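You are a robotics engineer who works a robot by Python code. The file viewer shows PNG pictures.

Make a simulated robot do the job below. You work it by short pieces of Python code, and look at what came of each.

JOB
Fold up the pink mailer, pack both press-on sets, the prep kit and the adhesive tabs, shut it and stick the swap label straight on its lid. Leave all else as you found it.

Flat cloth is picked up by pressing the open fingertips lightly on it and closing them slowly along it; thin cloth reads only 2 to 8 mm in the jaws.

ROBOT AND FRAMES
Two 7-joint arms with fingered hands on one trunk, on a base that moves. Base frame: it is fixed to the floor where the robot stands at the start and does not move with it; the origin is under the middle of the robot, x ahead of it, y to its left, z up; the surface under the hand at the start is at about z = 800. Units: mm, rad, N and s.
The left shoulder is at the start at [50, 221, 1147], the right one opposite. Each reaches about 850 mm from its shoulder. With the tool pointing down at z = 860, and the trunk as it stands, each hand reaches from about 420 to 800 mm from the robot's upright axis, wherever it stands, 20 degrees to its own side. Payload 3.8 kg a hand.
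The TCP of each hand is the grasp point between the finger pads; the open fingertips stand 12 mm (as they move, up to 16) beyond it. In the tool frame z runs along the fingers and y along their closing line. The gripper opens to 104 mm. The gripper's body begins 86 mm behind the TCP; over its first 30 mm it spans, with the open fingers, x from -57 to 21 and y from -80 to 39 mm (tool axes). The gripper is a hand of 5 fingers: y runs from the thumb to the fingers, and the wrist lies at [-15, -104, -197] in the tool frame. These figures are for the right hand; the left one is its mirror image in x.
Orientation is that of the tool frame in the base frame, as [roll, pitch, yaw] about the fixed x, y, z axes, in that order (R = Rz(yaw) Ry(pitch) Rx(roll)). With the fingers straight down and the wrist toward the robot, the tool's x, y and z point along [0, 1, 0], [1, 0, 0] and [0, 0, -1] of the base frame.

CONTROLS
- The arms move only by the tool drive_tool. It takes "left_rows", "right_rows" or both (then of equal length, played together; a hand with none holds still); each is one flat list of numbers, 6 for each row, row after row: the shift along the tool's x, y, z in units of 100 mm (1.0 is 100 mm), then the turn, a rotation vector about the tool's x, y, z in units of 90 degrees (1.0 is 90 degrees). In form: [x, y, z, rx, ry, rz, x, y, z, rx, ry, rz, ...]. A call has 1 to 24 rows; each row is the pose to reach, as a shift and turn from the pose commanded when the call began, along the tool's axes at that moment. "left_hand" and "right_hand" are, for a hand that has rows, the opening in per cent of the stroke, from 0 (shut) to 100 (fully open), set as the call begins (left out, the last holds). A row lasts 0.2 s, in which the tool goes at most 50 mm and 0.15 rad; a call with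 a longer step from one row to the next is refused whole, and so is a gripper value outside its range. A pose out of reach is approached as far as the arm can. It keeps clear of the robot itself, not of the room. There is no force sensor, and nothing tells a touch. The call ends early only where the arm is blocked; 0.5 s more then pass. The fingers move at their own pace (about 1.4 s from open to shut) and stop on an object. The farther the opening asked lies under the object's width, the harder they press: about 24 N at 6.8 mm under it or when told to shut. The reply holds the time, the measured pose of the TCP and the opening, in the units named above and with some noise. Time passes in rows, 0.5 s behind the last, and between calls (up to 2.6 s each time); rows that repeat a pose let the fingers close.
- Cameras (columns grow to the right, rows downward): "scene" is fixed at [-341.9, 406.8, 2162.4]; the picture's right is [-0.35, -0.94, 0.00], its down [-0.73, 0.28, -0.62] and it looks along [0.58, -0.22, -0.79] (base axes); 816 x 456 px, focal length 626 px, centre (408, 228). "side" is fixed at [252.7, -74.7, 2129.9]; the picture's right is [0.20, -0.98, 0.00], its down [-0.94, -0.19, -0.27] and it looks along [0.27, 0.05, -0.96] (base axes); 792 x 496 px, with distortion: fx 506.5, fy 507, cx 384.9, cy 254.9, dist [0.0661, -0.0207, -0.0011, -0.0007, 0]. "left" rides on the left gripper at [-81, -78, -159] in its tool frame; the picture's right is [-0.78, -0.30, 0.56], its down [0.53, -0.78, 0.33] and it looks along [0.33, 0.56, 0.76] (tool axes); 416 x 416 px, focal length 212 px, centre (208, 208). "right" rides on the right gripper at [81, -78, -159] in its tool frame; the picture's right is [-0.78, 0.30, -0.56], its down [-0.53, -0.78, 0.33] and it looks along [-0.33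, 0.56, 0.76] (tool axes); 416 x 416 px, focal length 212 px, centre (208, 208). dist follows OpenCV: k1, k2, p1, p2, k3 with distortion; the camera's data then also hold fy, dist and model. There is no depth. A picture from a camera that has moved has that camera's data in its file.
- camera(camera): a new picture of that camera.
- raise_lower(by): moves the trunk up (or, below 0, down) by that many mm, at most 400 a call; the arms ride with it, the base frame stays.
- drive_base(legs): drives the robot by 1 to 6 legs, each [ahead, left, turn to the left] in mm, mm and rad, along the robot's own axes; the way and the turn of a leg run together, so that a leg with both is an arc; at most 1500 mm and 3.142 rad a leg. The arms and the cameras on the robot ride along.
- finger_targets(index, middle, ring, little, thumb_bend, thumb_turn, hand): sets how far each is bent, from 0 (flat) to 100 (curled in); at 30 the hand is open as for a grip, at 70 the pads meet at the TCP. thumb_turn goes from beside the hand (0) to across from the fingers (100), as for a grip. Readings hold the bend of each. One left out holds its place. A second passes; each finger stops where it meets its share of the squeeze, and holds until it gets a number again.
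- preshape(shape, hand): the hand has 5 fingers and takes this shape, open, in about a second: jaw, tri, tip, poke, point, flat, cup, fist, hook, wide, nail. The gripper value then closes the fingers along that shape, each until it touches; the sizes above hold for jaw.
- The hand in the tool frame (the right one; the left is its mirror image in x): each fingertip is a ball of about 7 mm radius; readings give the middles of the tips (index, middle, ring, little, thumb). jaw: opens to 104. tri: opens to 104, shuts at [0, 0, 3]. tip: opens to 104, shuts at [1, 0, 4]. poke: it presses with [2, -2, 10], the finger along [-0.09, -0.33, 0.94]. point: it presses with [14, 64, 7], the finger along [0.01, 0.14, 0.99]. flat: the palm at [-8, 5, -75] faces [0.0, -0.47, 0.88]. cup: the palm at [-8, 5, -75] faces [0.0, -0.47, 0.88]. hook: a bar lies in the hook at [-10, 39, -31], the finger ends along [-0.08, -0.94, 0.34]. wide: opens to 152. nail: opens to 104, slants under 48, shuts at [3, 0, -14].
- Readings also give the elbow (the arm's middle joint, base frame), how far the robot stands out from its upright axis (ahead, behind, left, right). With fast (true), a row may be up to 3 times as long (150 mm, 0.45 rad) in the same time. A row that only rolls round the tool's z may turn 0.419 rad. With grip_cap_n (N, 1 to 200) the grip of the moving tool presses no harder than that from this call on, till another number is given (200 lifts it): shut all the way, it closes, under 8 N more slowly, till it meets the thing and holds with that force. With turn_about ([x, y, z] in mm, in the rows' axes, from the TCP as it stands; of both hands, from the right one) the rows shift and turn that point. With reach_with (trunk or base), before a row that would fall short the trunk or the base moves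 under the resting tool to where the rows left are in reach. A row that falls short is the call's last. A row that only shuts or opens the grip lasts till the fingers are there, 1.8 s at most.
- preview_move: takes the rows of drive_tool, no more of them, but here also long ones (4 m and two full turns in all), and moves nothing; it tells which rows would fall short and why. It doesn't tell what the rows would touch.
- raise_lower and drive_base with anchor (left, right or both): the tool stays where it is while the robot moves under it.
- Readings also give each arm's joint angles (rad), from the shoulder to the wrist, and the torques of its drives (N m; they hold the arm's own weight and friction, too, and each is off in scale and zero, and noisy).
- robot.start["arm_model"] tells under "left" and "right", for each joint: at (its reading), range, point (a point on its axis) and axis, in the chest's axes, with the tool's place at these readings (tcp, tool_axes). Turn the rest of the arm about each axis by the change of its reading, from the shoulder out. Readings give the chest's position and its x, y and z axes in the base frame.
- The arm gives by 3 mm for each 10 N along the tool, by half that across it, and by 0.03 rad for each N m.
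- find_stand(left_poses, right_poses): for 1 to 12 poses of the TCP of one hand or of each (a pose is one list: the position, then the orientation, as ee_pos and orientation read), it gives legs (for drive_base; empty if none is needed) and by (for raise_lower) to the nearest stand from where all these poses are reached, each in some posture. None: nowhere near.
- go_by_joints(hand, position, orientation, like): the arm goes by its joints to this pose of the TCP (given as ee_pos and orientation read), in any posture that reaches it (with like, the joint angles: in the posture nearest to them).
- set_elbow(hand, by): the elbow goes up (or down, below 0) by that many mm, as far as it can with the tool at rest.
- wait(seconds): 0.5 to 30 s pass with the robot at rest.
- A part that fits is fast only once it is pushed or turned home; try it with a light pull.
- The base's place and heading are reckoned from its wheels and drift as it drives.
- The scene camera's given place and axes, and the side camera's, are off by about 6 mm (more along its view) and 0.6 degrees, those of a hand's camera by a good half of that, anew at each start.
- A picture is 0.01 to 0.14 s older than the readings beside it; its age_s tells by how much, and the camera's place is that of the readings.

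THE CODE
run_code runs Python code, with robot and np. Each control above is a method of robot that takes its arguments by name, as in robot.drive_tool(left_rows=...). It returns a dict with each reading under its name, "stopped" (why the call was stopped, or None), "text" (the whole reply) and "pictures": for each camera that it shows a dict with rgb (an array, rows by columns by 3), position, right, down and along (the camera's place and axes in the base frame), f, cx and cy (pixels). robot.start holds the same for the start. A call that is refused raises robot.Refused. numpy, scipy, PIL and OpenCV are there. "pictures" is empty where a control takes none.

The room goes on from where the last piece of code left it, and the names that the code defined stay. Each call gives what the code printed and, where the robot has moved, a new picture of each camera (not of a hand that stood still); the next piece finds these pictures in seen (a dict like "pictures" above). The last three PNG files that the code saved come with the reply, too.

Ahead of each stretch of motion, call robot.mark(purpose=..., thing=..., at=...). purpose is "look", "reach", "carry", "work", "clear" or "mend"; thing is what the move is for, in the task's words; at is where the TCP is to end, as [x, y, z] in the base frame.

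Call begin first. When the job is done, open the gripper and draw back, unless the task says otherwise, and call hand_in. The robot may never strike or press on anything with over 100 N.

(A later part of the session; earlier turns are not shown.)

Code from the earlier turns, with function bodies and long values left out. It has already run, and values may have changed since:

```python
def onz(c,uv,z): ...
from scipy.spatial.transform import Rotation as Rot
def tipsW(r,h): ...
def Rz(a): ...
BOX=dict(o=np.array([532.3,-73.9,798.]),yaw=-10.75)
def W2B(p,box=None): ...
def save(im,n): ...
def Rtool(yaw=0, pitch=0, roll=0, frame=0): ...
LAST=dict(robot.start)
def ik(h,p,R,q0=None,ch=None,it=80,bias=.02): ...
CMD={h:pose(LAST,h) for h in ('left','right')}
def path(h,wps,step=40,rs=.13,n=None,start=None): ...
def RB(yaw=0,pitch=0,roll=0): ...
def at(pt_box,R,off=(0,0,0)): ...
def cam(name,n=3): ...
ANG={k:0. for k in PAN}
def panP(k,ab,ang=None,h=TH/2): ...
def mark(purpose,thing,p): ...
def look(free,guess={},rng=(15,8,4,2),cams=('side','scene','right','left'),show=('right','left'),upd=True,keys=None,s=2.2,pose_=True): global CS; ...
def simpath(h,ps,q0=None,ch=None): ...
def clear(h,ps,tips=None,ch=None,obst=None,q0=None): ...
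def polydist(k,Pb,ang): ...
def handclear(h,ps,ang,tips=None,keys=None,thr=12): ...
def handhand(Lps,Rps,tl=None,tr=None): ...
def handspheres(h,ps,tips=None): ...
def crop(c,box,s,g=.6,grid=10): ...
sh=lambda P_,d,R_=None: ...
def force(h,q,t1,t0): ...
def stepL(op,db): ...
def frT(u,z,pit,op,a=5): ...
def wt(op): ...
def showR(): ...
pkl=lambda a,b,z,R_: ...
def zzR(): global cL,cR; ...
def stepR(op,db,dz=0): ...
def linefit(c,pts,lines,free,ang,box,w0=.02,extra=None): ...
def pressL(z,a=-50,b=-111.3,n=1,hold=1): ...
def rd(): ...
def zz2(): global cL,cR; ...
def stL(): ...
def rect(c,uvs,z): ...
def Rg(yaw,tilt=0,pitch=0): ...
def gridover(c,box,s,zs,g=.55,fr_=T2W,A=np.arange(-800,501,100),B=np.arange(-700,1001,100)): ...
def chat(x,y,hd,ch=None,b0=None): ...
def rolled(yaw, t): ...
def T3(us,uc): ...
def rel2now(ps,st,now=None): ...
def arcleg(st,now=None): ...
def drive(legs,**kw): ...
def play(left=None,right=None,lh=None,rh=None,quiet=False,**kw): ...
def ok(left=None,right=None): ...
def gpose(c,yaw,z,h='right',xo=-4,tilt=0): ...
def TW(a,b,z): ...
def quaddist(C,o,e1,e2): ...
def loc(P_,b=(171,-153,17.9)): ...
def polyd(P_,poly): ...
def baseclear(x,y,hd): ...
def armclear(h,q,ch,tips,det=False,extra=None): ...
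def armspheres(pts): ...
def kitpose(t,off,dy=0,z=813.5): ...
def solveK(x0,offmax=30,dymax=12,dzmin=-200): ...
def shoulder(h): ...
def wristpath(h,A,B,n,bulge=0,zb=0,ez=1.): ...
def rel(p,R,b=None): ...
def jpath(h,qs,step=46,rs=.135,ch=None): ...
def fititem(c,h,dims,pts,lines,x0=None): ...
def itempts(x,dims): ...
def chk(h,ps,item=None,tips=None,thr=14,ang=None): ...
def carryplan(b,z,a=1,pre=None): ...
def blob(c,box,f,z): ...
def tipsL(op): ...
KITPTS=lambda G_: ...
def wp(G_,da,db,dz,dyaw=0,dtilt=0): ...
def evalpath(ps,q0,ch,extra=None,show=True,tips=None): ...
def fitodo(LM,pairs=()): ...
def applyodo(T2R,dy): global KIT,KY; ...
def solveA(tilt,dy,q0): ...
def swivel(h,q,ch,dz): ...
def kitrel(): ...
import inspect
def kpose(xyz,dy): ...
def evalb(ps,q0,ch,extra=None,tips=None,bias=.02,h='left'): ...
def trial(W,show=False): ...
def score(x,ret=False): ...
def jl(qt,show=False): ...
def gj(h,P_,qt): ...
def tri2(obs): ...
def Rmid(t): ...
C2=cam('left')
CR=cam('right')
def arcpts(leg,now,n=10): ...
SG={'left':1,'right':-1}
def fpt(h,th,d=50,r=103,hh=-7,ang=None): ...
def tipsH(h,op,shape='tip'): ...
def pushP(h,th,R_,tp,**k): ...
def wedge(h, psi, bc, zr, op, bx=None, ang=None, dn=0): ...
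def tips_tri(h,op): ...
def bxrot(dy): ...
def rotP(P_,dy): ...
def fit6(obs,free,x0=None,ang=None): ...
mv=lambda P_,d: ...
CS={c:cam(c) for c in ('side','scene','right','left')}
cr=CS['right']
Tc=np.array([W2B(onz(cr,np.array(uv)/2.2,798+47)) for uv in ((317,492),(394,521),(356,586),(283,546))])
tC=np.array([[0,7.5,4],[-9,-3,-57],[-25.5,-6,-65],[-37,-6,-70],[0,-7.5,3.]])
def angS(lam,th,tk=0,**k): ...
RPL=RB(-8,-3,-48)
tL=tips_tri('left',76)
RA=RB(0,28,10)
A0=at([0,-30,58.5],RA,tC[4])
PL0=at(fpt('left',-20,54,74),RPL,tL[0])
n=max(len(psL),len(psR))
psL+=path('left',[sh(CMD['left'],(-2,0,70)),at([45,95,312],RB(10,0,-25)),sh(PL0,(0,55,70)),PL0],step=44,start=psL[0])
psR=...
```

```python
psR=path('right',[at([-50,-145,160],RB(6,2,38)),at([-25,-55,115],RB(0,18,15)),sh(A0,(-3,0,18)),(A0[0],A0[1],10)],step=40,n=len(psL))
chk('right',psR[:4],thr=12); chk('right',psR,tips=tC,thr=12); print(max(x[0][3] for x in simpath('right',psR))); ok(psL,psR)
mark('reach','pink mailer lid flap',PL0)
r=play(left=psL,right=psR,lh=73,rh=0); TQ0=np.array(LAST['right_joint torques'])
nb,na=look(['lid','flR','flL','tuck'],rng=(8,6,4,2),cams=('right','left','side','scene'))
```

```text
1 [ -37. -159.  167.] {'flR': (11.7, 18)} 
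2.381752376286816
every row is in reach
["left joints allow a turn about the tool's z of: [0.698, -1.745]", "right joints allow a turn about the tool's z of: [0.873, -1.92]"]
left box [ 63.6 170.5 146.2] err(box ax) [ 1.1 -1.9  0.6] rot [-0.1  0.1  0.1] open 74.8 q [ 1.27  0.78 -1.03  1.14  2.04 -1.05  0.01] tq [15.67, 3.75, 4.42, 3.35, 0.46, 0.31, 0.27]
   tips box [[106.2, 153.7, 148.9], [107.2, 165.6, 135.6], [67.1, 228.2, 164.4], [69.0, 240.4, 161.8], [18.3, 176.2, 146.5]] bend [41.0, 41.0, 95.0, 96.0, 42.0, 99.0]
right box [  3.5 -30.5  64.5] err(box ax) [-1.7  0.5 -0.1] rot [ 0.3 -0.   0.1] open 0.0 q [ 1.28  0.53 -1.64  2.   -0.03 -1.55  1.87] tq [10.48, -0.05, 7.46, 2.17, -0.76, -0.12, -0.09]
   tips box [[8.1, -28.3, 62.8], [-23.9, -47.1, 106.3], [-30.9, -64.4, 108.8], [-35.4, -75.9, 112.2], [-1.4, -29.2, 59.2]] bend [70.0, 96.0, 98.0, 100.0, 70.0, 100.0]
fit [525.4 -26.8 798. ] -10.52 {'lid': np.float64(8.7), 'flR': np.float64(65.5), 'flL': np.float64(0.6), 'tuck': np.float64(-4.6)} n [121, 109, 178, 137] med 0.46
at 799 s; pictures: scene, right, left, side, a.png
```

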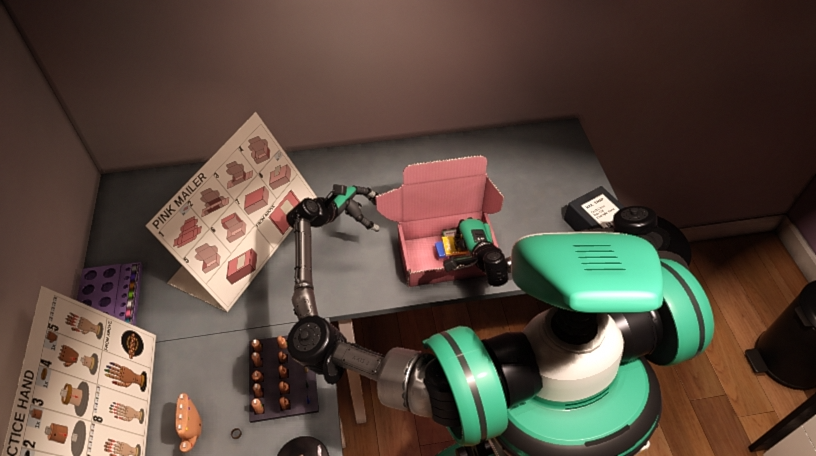

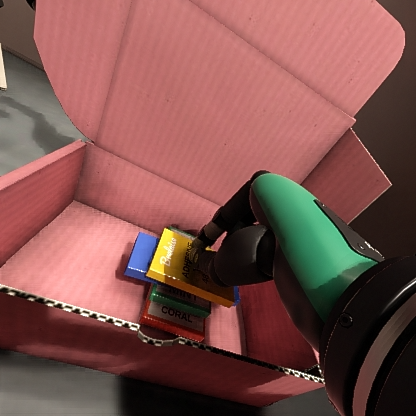

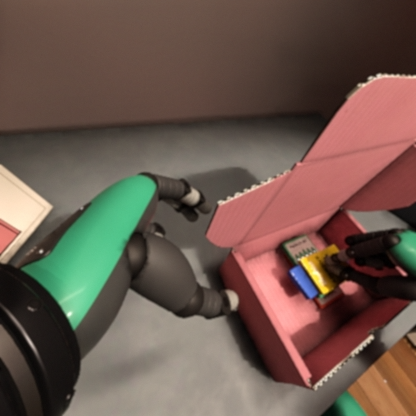

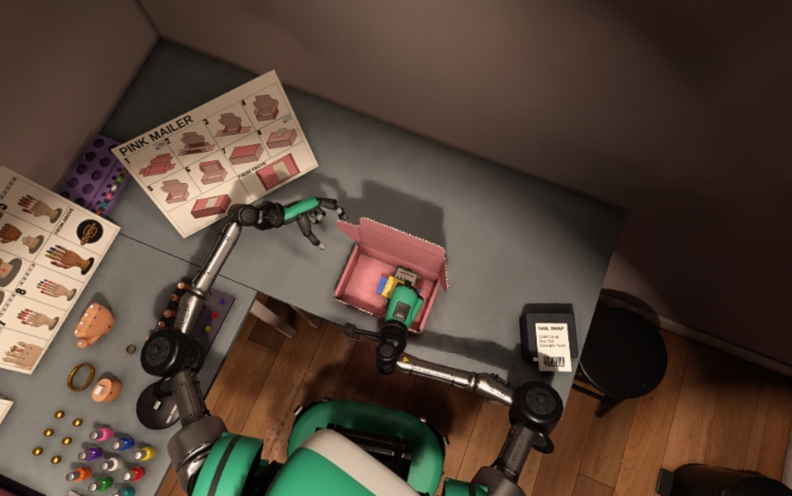

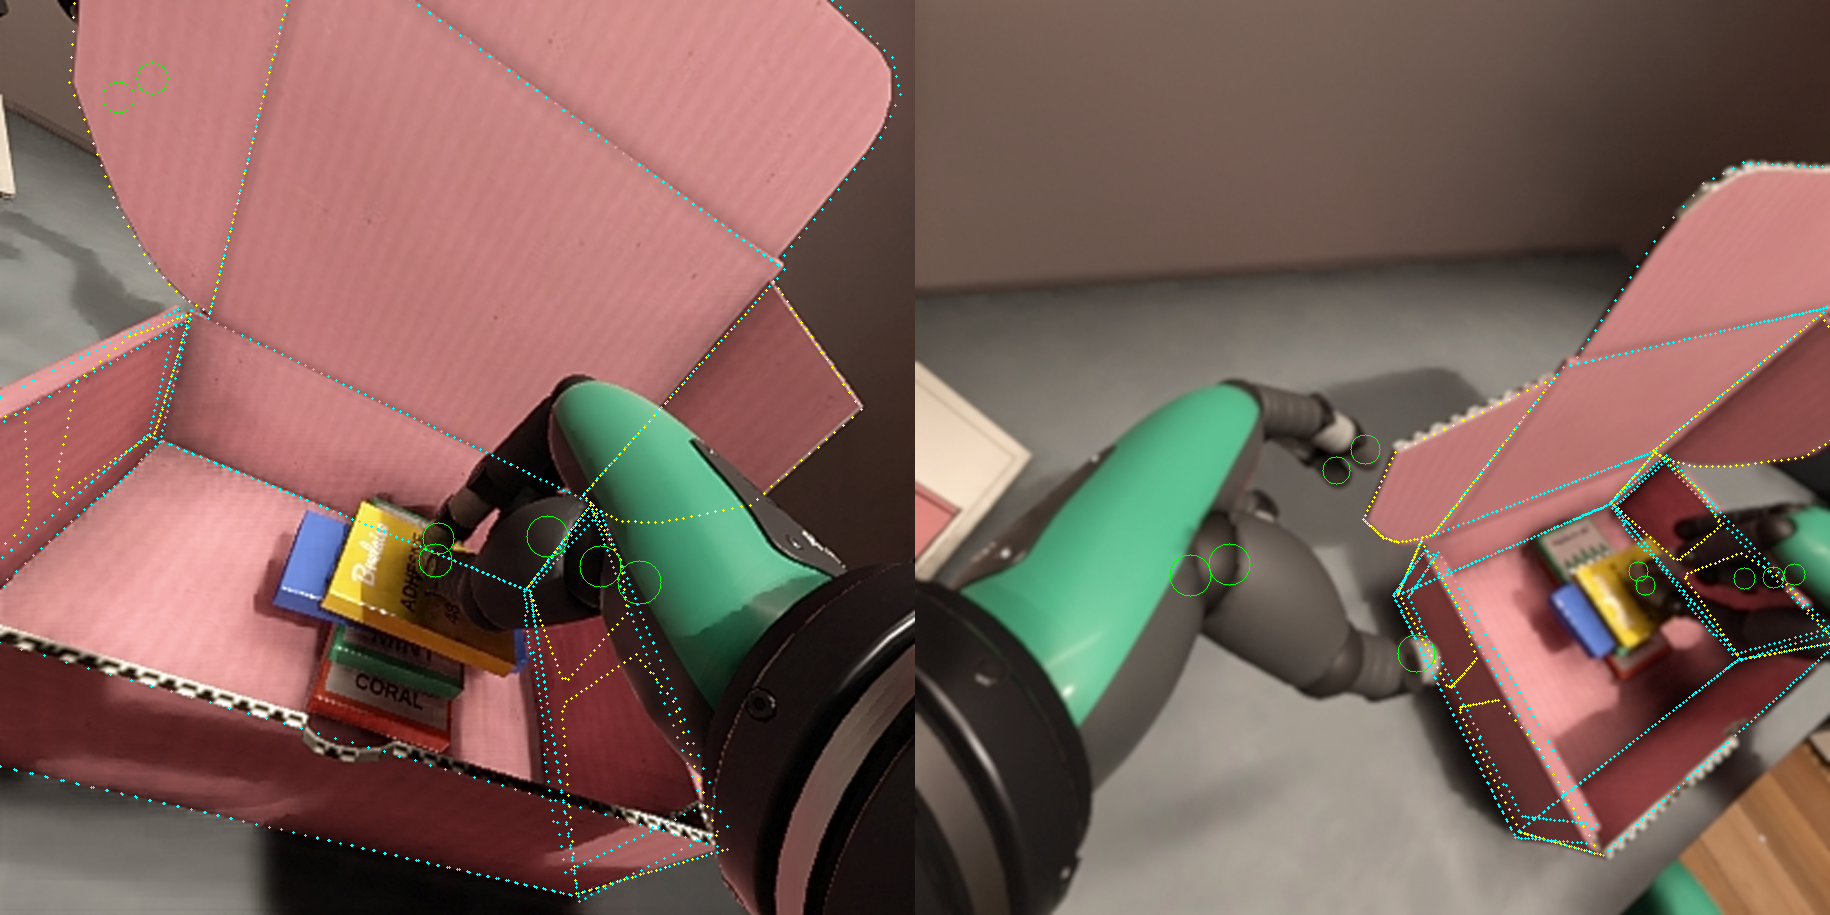

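```python
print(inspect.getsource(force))
A1=(CMD['right'][0]+[0,0,-9],CMD['right'][1])
mark('work','pink mailer lid flap',at([16,107,140],RPL,tL[0]))
r=play(right=path('right',[A1],step=5)); print(np.round(force('right',LAST['right_joint angles'],LAST['right_joint torques'],TQ0),1))
C2=cam('left'); CR=cam('right')
save(np.hstack([crop(C2,(260,210,400,330),7,g=.6,grid=20),crop(CR,(110,210,250,330),7,g=.6,grid=20)]),'a.png')
```

```text
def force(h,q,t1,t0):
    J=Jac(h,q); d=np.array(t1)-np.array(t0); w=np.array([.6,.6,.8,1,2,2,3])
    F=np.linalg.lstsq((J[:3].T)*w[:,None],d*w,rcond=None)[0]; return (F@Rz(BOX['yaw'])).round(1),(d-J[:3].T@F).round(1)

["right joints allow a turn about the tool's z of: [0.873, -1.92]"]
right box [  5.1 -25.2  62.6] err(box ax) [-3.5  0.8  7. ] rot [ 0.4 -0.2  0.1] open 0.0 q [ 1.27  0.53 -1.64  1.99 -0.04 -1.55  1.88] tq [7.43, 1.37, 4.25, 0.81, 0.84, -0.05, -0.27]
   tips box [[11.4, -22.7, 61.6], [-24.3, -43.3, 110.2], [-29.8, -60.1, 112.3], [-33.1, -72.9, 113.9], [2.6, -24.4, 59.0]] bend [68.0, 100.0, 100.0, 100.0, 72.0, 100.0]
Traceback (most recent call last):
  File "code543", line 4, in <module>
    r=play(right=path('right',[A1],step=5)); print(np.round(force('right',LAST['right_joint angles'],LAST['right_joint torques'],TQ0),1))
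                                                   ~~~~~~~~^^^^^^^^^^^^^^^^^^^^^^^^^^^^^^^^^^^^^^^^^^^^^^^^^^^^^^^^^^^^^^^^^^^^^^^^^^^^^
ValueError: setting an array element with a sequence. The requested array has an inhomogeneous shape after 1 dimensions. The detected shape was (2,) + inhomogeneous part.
at 800 s; pictures: scene, side
```

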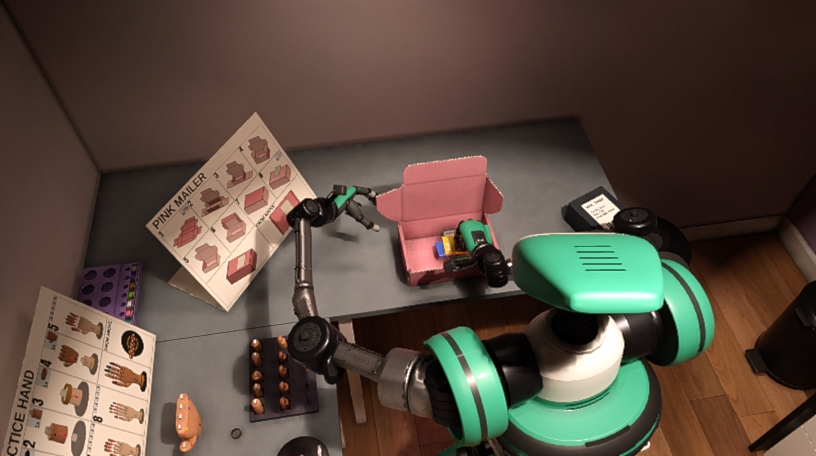

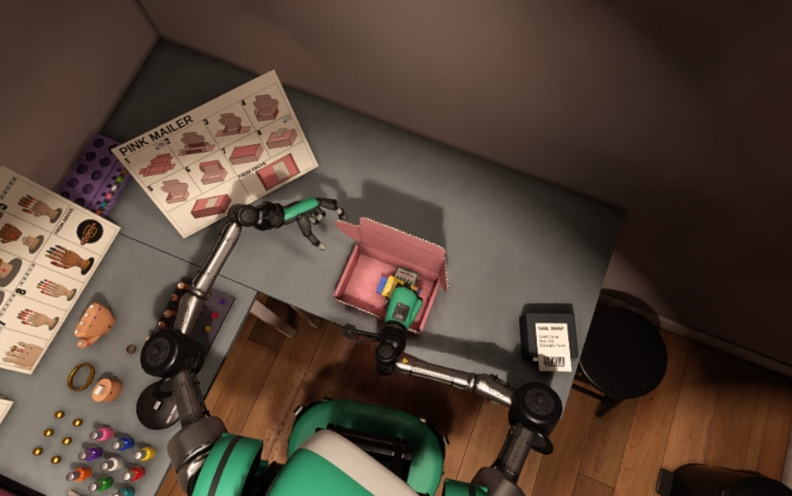

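```python
print(force('right',LAST['right_joint angles'],LAST['right_joint torques'],TQ0))
tL=np.array(LAST['left_fingertips']); print(W2B(tipsW(LAST,'left'))[0])
ps=[at(p,RPL,tL[0]) for p in ((90,160,146),(72,162,145),(56,161,144),(42,158,143),(31,152,142))]; ok(ps,None)
r=play(left=ps)
nb,na=look(['lid','back','flR','flL','tuck'],guess={'flL':35,'lid':22,'back':87},rng=(15,10,6,4,2),cams=('right','left','side','scene'),pose_=False,upd=False)
```

```text
(array([ 0.7, -0.3, -8.2]), array([ 0.7,  0.4, -0. ,  0.1,  0.1,  0.1, -0. ]))
[106.50544255 159.27127916 149.56277291]
every row is in reach
["left joints allow a turn about the tool's z of: [1.396, -2.443]"]
left box [-12.2 167.1 138.7] err(box ax) [-0.4 -1.3 -0.6] rot [ 0.2 -0.   0.3] open 74.2 q [ 1.13  1.06 -1.03  1.56  2.07 -0.91  0.1 ] tq [13.07, 3.86, 5.39, 4.17, 0.82, -0.28, 0.11]
   tips box [[33.0, 152.3, 140.9], [31.5, 162.9, 128.1], [-9.5, 224.8, 157.1], [-7.7, 237.1, 154.6], [-57.5, 172.2, 139.0]] bend [40.0, 41.0, 95.0, 96.0, 42.0, 99.0]
fit [525.4 -26.8 798. ] -10.52 {'lid': np.float64(14.3), 'back': np.float64(91.6), 'flR': np.float64(65.5), 'flL': np.float64(30.6), 'tuck': np.float64(3.6)} n [88, 98, 119, 129] med 0.5
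at 802 s; pictures: scene, left, side, a.png
```

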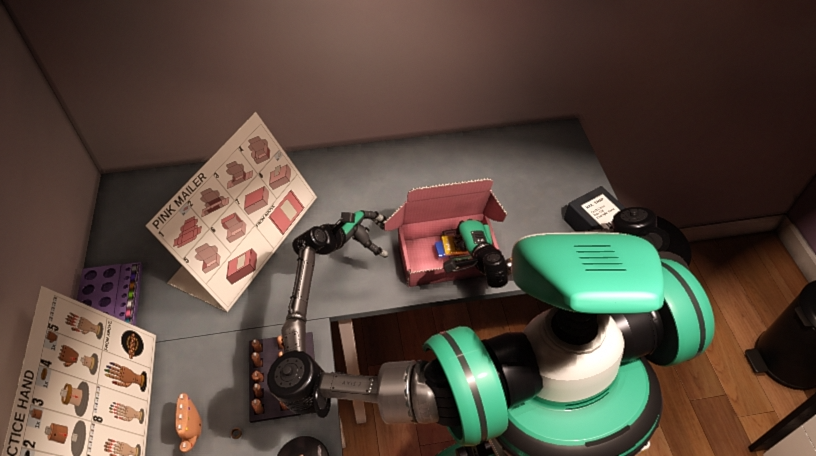

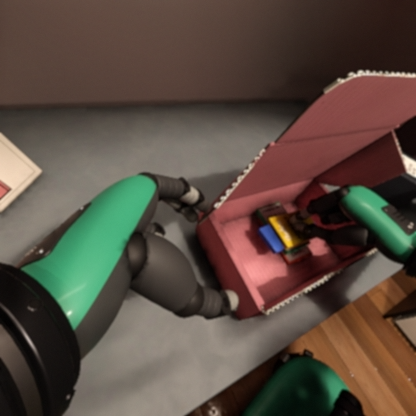

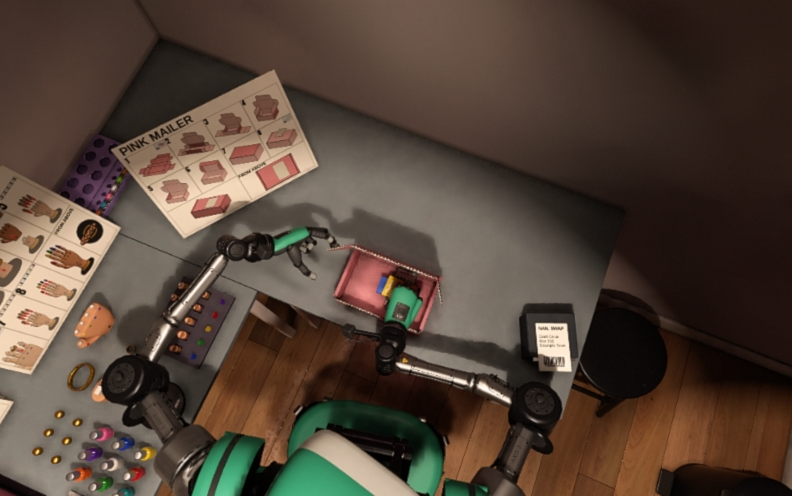

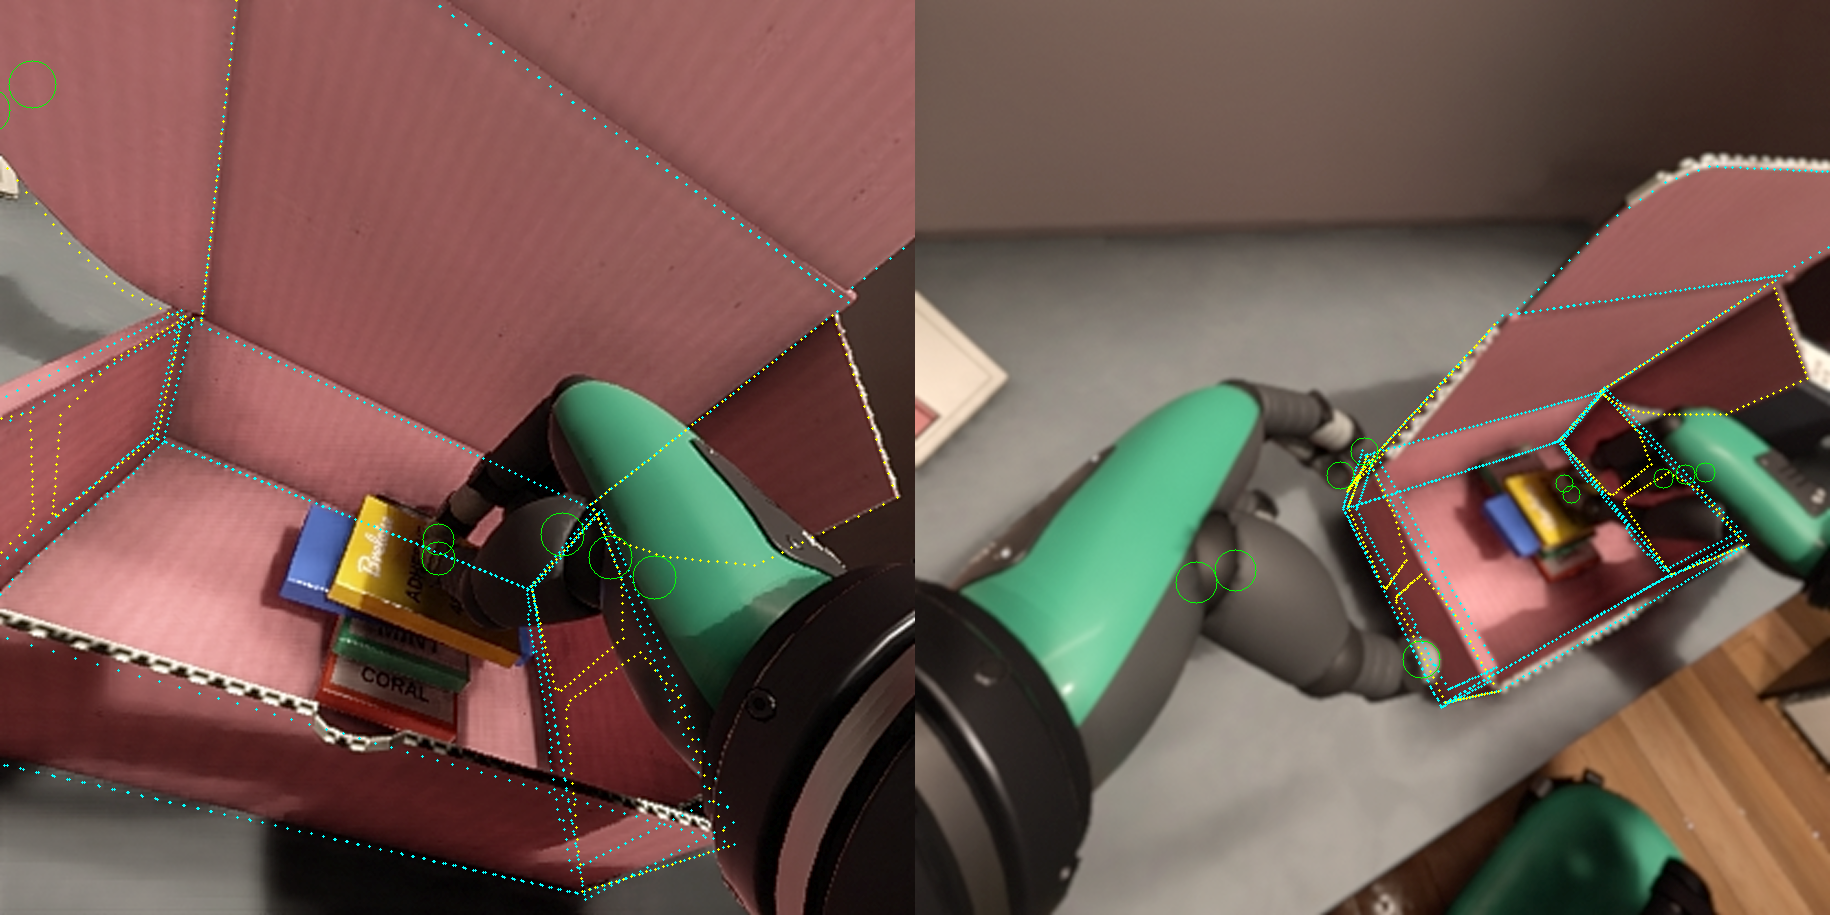

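```python
ps=[at(p,RPL,tL[0]) for p in ((22,145,141),(16,136,140),(13,126,140),(12,116,140),(13,107,140))]; print(handhand(ps,[CMD['right']])); ok(ps,None)
r=play(left=ps)
nb,na=look(['lid','back','flR','flL','tuck'],guess={'flL':95,'lid':13,'back':88,'tuck':0},rng=(15,10,6,4,2),cams=('right','left','side','scene'),pose_=False,upd=False)
```

```text
93
every row is in reach
["left joints allow a turn about the tool's z of: [1.745, -2.618]"]
left box [-31.3 123.3 138.8] err(box ax) [-1.5 -0.1  1.5] rot [ 0.1 -0.1  0.2] open 73.5 q [ 1.1   1.09 -1.05  1.73  1.98 -0.81  0.24] tq [11.83, 3.64, 5.72, 3.17, 0.69, 0.27, 0.11]
   tips box [[8.4, 107.2, 141.4], [12.4, 118.9, 128.3], [-28.5, 181.0, 157.2], [-26.7, 193.2, 154.7], [-76.6, 128.5, 139.0]] bend [43.0, 41.0, 95.0, 96.0, 42.0, 99.0]
fit [525.4 -26.8 798. ] -10.52 {'lid': np.float64(9.3), 'back': np.float64(92.5), 'flR': np.float64(67.1), 'flL': np.float64(104.6), 'tuck': np.float64(5.0)} n [97, 94, 118, 123] med 0.43
at 804 s; pictures: scene, left, side, a.png
```

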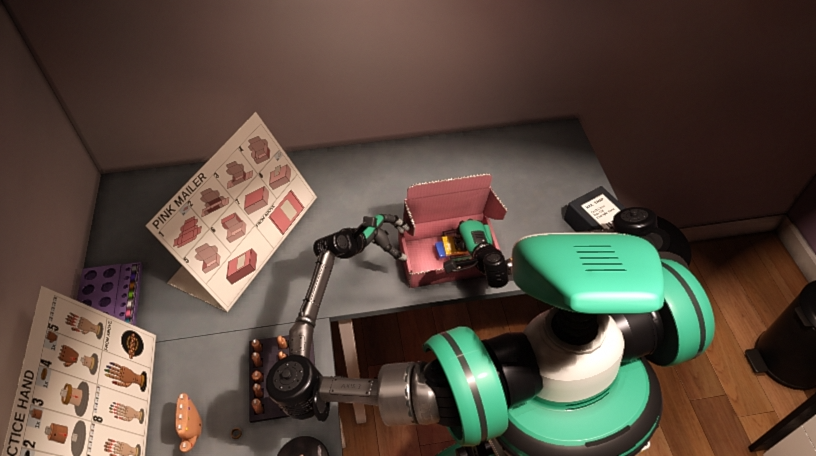

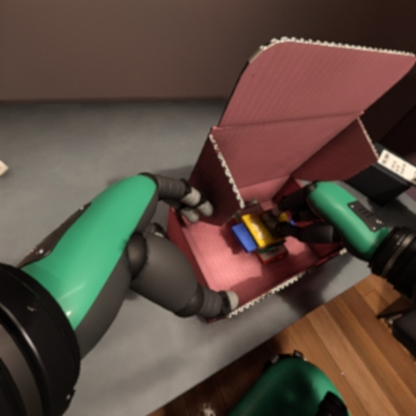

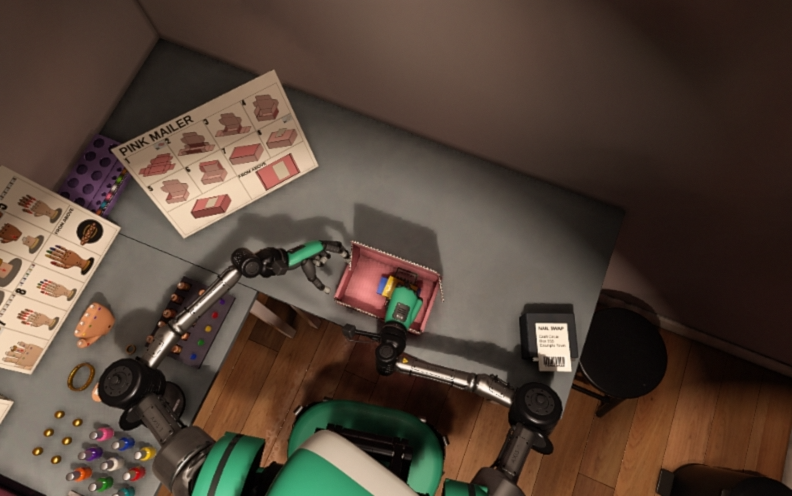

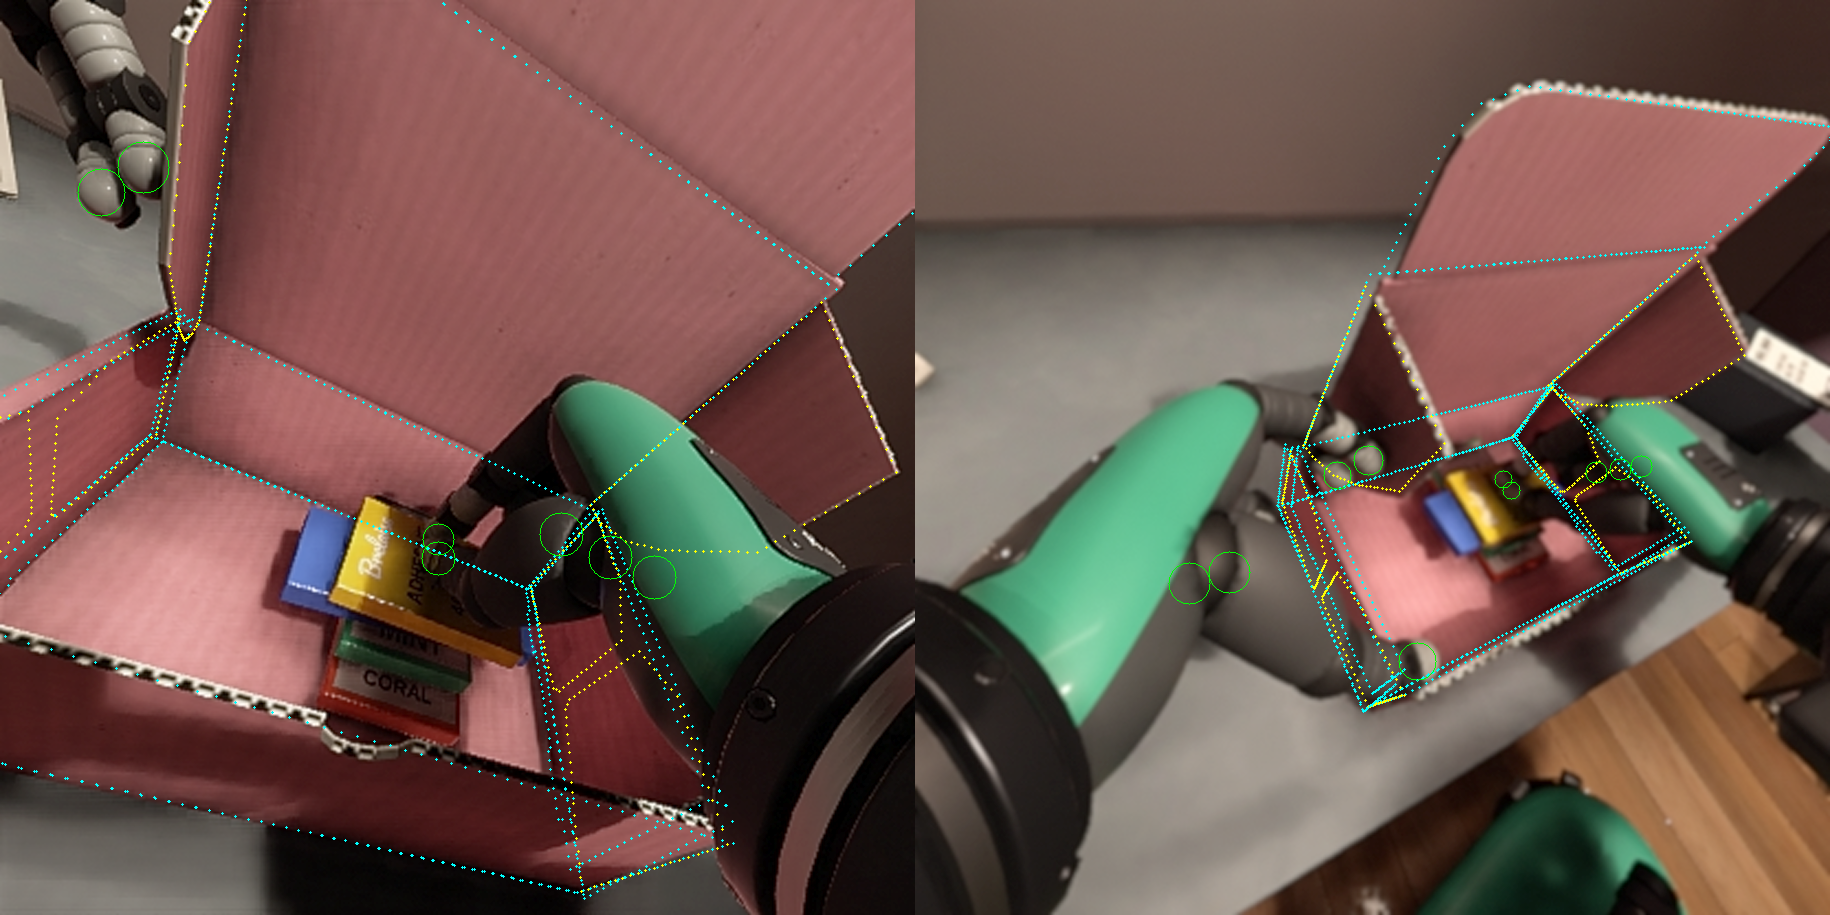

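```python
def RBy(pitch,tilt,h='left',yaw=0):  # pitch about the box's b axis after a tilt about the closing line (wrist outward)
    return Rz(BOX['yaw']+yaw)@Rot.from_euler('y',-pitch,degrees=True).as_matrix()@Rtool(0,0,-SG[h]*tilt,0)
def angT(lam,th,back=88,**k): return {**ANG,'back':back,'lid':lam+90-back,'tuck':th,'flL':60,'flR':65,**k}
def tuckP(lam,th,pitch,tilt=42,b=76,l=55,back=88): return at(panP('tuck',[(290.7+l,b)],angT(lam,th,back))[0],RBy(pitch,tilt),(0,0,3))
tP=tips_tri('left',2)
seq=[(6,0,6),(20,4,28),(12,30,46),(4,60,58),(-3,92,70)]
for tilt,b in ((35,76),(42,76),(50,80),(25,70)):
    print('tilt',tilt,b)
    for lam,th,pi in seq:
        P_=tuckP(lam,th,pi,tilt,b); C,r_=handspheres('left',P_,tP); keep=np.ones(len(C),bool); keep[[18,19,23,24,38,39]]=False
        d={k:(lambda v:(round(v.min()),int(np.flatnonzero(keep)[v.argmin()])))(polydist(k,W2B(C[keep]),angT(lam,th))-r_[keep]) for k in ('tuck','flL','lid')}
        q,e,er,pts=ik('left',*P_,bias=0); print('  ',lam,th,W2B(P_[0]).round(0),d,'hh',handhand([P_],[CMD['right']],tP),round(e),q.round(2),pts[3].round(0))
```

```text
tilt 35 76
   6 0 [ 56.  78. 274.] {'tuck': (10, 43), 'flL': (63, 43), 'lid': (57, 43)} hh 157 0 [ 1.53  0.85 -1.14  1.68  1.48 -0.93  0.78] [ 256.  385. 1117.]
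   20 4 [  4.  78. 261.] {'tuck': (10, 43), 'flL': (63, 43), 'lid': (58, 43)} hh 137 0 [ 1.27  1.15 -1.07  2.11  1.02 -0.51  1.01] [ 181.  438. 1095.]
   12 30 [  8.  78. 257.] {'tuck': (10, 43), 'flL': (63, 43), 'lid': (58, 43)} hh 119 0 [ 0.76  1.06 -0.69  2.14  0.53 -0.3   1.07] [ 156.  428. 1027.]
   4 60 [ 15.  78. 242.] {'tuck': (10, 43), 'flL': (49, 44), 'lid': (57, 43)} hh 76 0 [ 0.45  0.82 -0.44  2.08  0.78 -0.14  0.45] [134. 387. 953.]
   -3 92 [ 27.  78. 219.] {'tuck': (10, 43), 'flL': (22, 44), 'lid': (55, 43)} hh 34 0 [ 0.76  0.99 -0.97  1.92  1.26  0.42 -0.02] [ 164.  414. 1007.]
tilt 42 76
   6 0 [ 56.  78. 273.] {'tuck': (9, 43), 'flL': (58, 43), 'lid': (53, 43)} hh 157 0 [ 1.47  0.88 -1.11  1.67  1.59 -0.85  0.73] [ 250.  391. 1107.]
   20 4 [  4.  78. 261.] {'tuck': (9, 43), 'flL': (59, 43), 'lid': (53, 43)} hh 137 0 [ 1.23  1.16 -1.07  2.06  1.25 -0.38  0.84] [ 176.  440. 1091.]
   12 30 [  8.  78. 257.] {'tuck': (9, 43), 'flL': (57, 44), 'lid': (53, 43)} hh 126 0 [ 0.73  1.05 -0.67  2.07  1.05 -0.18  0.62] [ 155.  426. 1022.]
   4 60 [ 15.  78. 242.] {'tuck': (9, 43), 'flL': (43, 44), 'lid': (52, 43)} hh 88 0 [ 0.41  0.72 -0.34  2.    1.79 -0.24 -0.54] [133. 367. 934.]
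   -3 92 [ 27.  78. 219.] {'tuck': (9, 43), 'flL': (17, 44), 'lid': (50, 43)} hh 52 0 [ 0.31  0.36 -0.15  1.83  2.1  -0.52 -1.25] [120. 280. 877.]
tilt 50 80
   6 0 [ 56.  82. 273.] {'tuck': (11, 43), 'flL': (53, 43), 'lid': (48, 43)} hh 159 0 [ 1.39  0.9  -1.06  1.64  1.74 -0.78  0.64] [ 242.  395. 1094.]
   20 4 [  4.  82. 261.] {'tuck': (11, 43), 'flL': (54, 43), 'lid': (48, 43)} hh 139 0 [ 1.14  1.16 -1.01  1.99  1.72 -0.3   0.41] [ 172.  440. 1081.]
   12 30 [  9.  82. 256.] {'tuck': (11, 43), 'flL': (51, 44), 'lid': (48, 43)} hh 133 0 [ 0.69  1.01 -0.62  1.97  2.14 -0.2  -0.42] [ 155.  420. 1011.]
   4 60 [ 16.  82. 242.] {'tuck': (11, 43), 'flL': (37, 44), 'lid': (47, 43)} hh 105 0 [ 0.45  0.71 -0.34  1.88  2.27 -0.38 -0.93] [141. 365. 935.]
   -3 92 [ 27.  82. 219.] {'tuck': (11, 43), 'flL': (13, 44), 'lid': (46, 43)} hh 78 0 [ 0.39  0.43 -0.2   1.71  2.35 -0.63 -1.34] [139. 299. 891.]
tilt 25 70
   6 0 [ 56.  71. 274.] {'tuck': (6, 43), 'flL': (69, 43), 'lid': (64, 43)} hh 153 0 [ 1.61  0.79 -1.18  1.7   1.33 -1.06  0.85] [ 270.  372. 1131.]
   20 4 [  4.  71. 261.] {'tuck': (6, 43), 'flL': (70, 43), 'lid': (64, 43)} hh 134 0 [ 1.33  1.08 -1.09  2.17  0.81 -0.74  1.14] [ 198.  429. 1097.]
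   12 30 [  8.  71. 257.] {'tuck': (6, 43), 'flL': (69, 43), 'lid': (64, 43)} hh 106 0 [ 0.88  1.05 -0.82  2.23  0.23 -0.54  1.3 ] [ 170.  426. 1037.]
   4 60 [ 15.  71. 243.] {'tuck': (6, 43), 'flL': (57, 44), 'lid': (63, 43)} hh 62 0 [ 0.46  0.8  -0.5   2.18 -0.   -0.34  1.09] [137. 383. 950.]
   -3 92 [ 27.  71. 219.] {'tuck': (8, 43), 'flL': (30, 44), 'lid': (61, 43)} hh 6 0 [ 0.28  0.54 -0.37  2.02  0.14 -0.01  0.6 ] [109. 323. 894.]
at 804 s; pictures: none, as the robot has not moved
```

```python
seq=[(6,0,6),(20,4,24),(12,30,40),(4,60,52),(-3,92,62)]
G0=tuckP(7,0,8,42,76)
psL=path('left',[sh(CMD['left'],(-2,22,0)),sh(CMD['left'],(-2,52,25)),at([25,175,260],RBy(4,45)),sh(G0,(0,22,42))],step=40)
print(len(psL)); chk('left',psL[2:],tips=tL,thr=10,ang=angT(8,0))
full=psL+path('left',[G0]+[tuckP(*s) for s in seq[1:]],start=psL[-1],step=20,rs=.1)
o=clear('left',full,tips=tP); print(np.array([x[0] for x in o])[len(psL):].round(2)); print([x[3][3].round(0).tolist() for x in o[len(psL)::2]]); ok(full,None)
mark('reach','pink mailer tuck',G0)
r=play(left=psL,lh=50)
nb,na=look(['lid','back','flR','flL','tuck'],guess={'flL':60,'lid':10,'back':87,'tuck':0,'flR':66},rng=(15,10,6,4,2),cams=('right','left','side','scene'),pose_=True,upd=False); print(LAST['left_elbow'])
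```

```text
7
left n 19 ikerr 0.0 q [ 0.6   0.9  -0.68  1.89  0.46  0.2   0.87] elbow [153. 400. 979.] min elbow z 979 {}
[[ 1.49  0.9  -1.07  1.68  1.62 -0.87  0.7 ]
 [ 1.46  0.9  -1.09  1.7   1.58 -0.83  0.72]
 [ 1.42  0.95 -1.09  1.78  1.53 -0.75  0.74]
 [ 1.36  1.04 -1.09  1.91  1.46 -0.62  0.77]
 [ 1.29  1.13 -1.09  2.01  1.36 -0.49  0.81]
 [ 1.24  1.16 -1.09  2.05  1.24 -0.37  0.84]
 [ 1.18  1.17 -1.07  2.07  1.09 -0.27  0.9 ]
 [ 1.06  1.16 -1.    2.07  0.9  -0.18  0.98]
 [ 0.9   1.11 -0.87  2.06  0.72 -0.1   1.02]
 [ 0.75  1.05 -0.76  2.03  0.6  -0.03  1.  ]
 [ 0.66  0.97 -0.7   1.97  0.52  0.08  0.93]
 [ 0.6   0.9  -0.68  1.89  0.46  0.2   0.87]]
[[244.0, 397.0, 1113.0], [231.0, 406.0, 1101.0], [187.0, 435.0, 1096.0], [171.0, 441.0, 1086.0], [161.0, 435.0, 1048.0], [153.0, 414.0, 999.0]]
every row is in reach
["left joints allow a turn about the tool's z of: [1.745, -2.094]"]
left box [ 51.2  98.3 317. ] err(box ax) [-1.  -1.7  2. ] rot [ 0.1  0.1 -0.2] open 50.5 q [ 1.53  0.91 -1.07  1.66  1.65 -0.91  0.69] tq [13.52, 1.72, 6.59, 1.8, 0.03, 0.95, 0.2]
   tips box [[83.5, 89.1, 324.6], [85.0, 102.3, 312.4], [40.9, 155.1, 340.8], [41.3, 167.5, 336.4], [17.8, 96.0, 310.0]] bend [50.0, 50.0, 95.0, 96.0, 52.0, 100.0]
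fit [524.9 -27.8 798. ] -9.68 {'lid': np.float64(11.8), 'back': np.float64(89.6), 'flR': np.float64(63.8), 'flL': np.float64(49.8), 'tuck': np.float64(1.8)} n [104, 85, 154, 150] med 0.46
[245.6, 397.9, 1119.2]
at 806 s; pictures: scene, left, side, a.png
```

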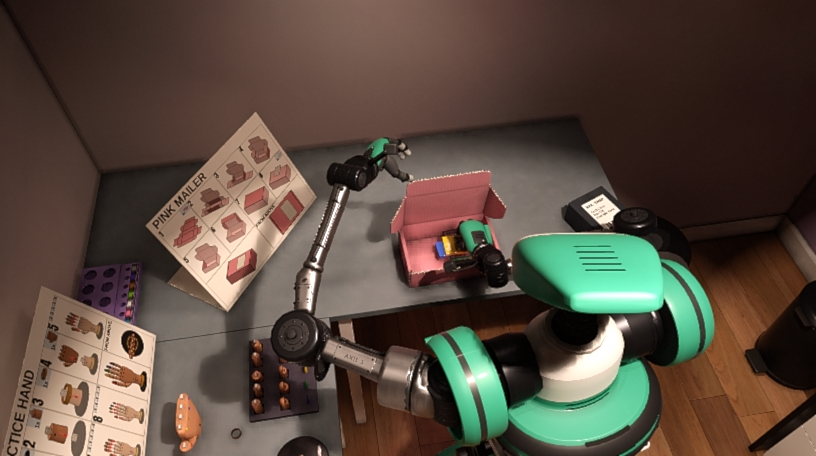

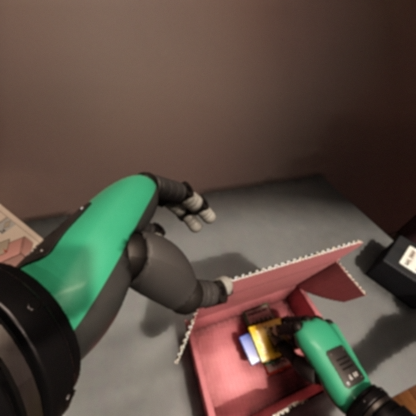

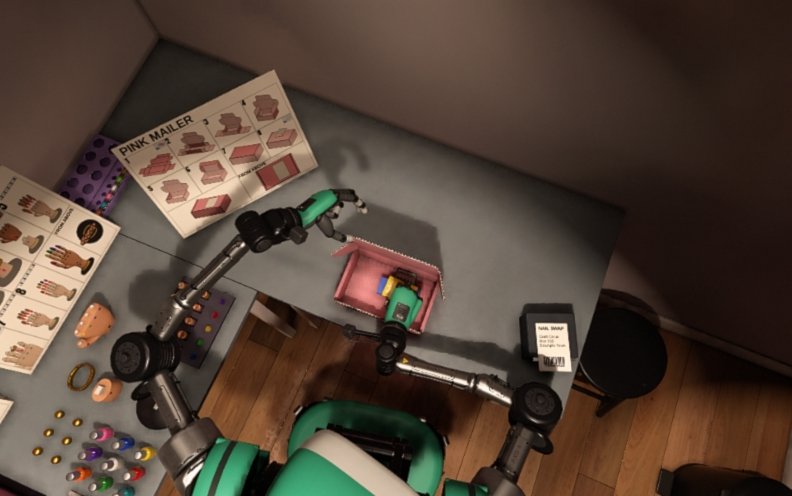

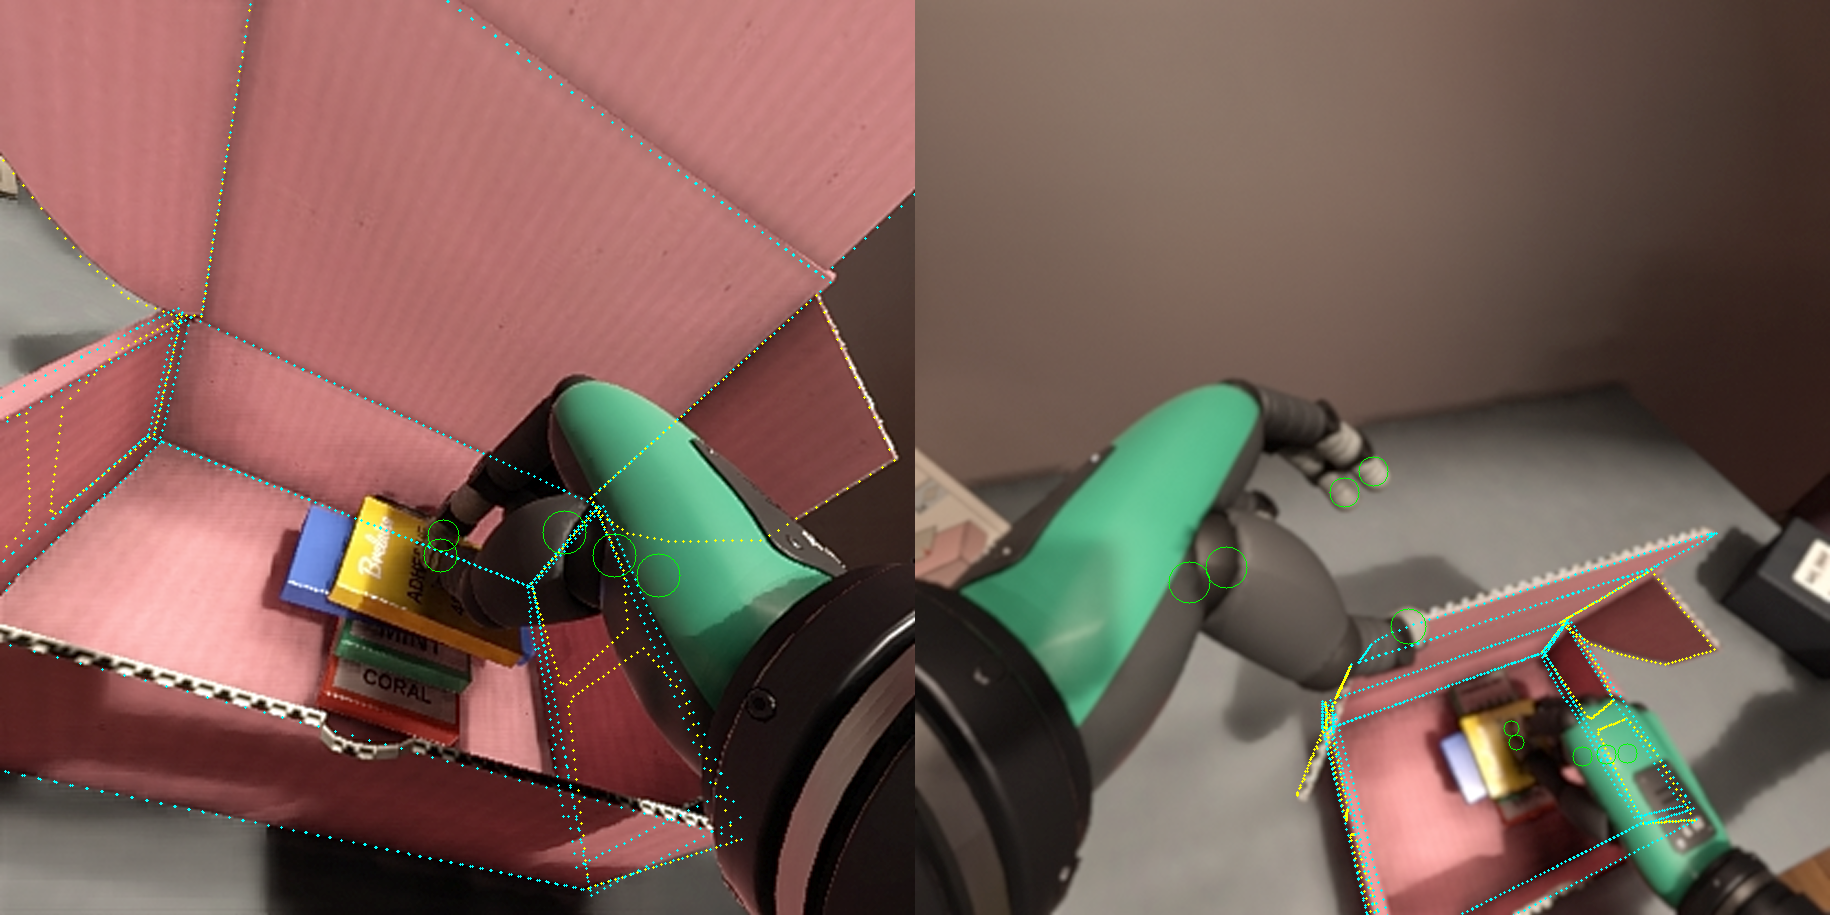

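```python
BOX['o']=np.array([525.1,-27.4,798]); BOX['yaw']=-10.1; ANG.update(back=89.5,lid=11.9,flL=50,flR=64,tuck=2)
TK=lambda lam,th,pi:tuckP(lam,th,pi,42,75,54,89.5)
G0=TK(11.4,2,13); ps=path('left',[sh(G0,(0,8,18)),G0],step=25); ok(ps,None)
r=play(left=ps,quiet=True)
r=play(left=[G0],lh=0); TQL=np.array(LAST['left_joint torques'])
mark('work','pink mailer tuck',TK(0,92,62))
ps=path('left',[TK(19,6,27),TK(17,20,35),TK(13.5,34,42),TK(10.5,46,47)],step=12,rs=.1); print(len(ps)); ok(ps,None)
r=play(left=ps); print(force('left',LAST['left_joint angles'],LAST['left_joint torques'],TQL)[0])
nb,na=look(['lid','back','tuck'],guess={'lid':11,'tuck':42},rng=(15,10,6,4,2),cams=('right','left','side','scene'),pose_=False,upd=False); print(LAST['left_elbow'])
```

```text
every row is in reach
["left joints allow a turn about the tool's z of: [2.269, -2.967]"]
["left joints allow a turn about the tool's z of: [2.269, -2.967]"]
left box [ 32.6  73.6 272.9] err(box ax) [-0.8 -3.4  3.7] rot [-0.   0.  -0.2] open 0.0 q [ 1.42  0.99 -1.12  1.86  1.48 -0.7   0.81] tq [12.6, 2.19, 6.21, 1.8, -0.33, 0.78, 0.16]
   tips box [[34.8, 65.1, 275.8], [37.7, 78.2, 265.5], [19.8, 131.2, 297.0], [19.8, 143.3, 293.2], [24.2, 71.7, 269.6]] bend [70.0, 71.0, 97.0, 98.0, 68.0, 100.0]
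7
every row is in reach
["left joints allow a turn about the tool's z of: [5.411, -2.618]"]
left box [ -3.3  73.7 256.7] err(box ax) [-5.2 -3.3 10.4] rot [-0.5 -0.8 -0.2] open 0.0 q [ 0.76  1.1  -0.74  2.11  0.53 -0.1   1.14] tq [2.45, 7.81, -0.73, -1.43, -0.78, -2.68, -0.42]
   tips box [[-1.3, 62.0, 264.1], [5.5, 79.7, 252.1], [-29.5, 136.8, 274.8], [-27.9, 148.9, 271.4], [-8.3, 70.2, 253.7]] bend [66.0, 71.0, 100.0, 100.0, 68.0, 100.0]
[-14.3  11.3 -17.5]
fit [525.1 -27.4 798. ] -10.1 {'lid': np.float64(15.7), 'back': np.float64(91.9), 'tuck': np.float64(18.3)} n [77, 64, 74, 89] med 0.58
[150.2, 436.4, 1040.1]
at 812 s; pictures: scene, left, side, a.png
```

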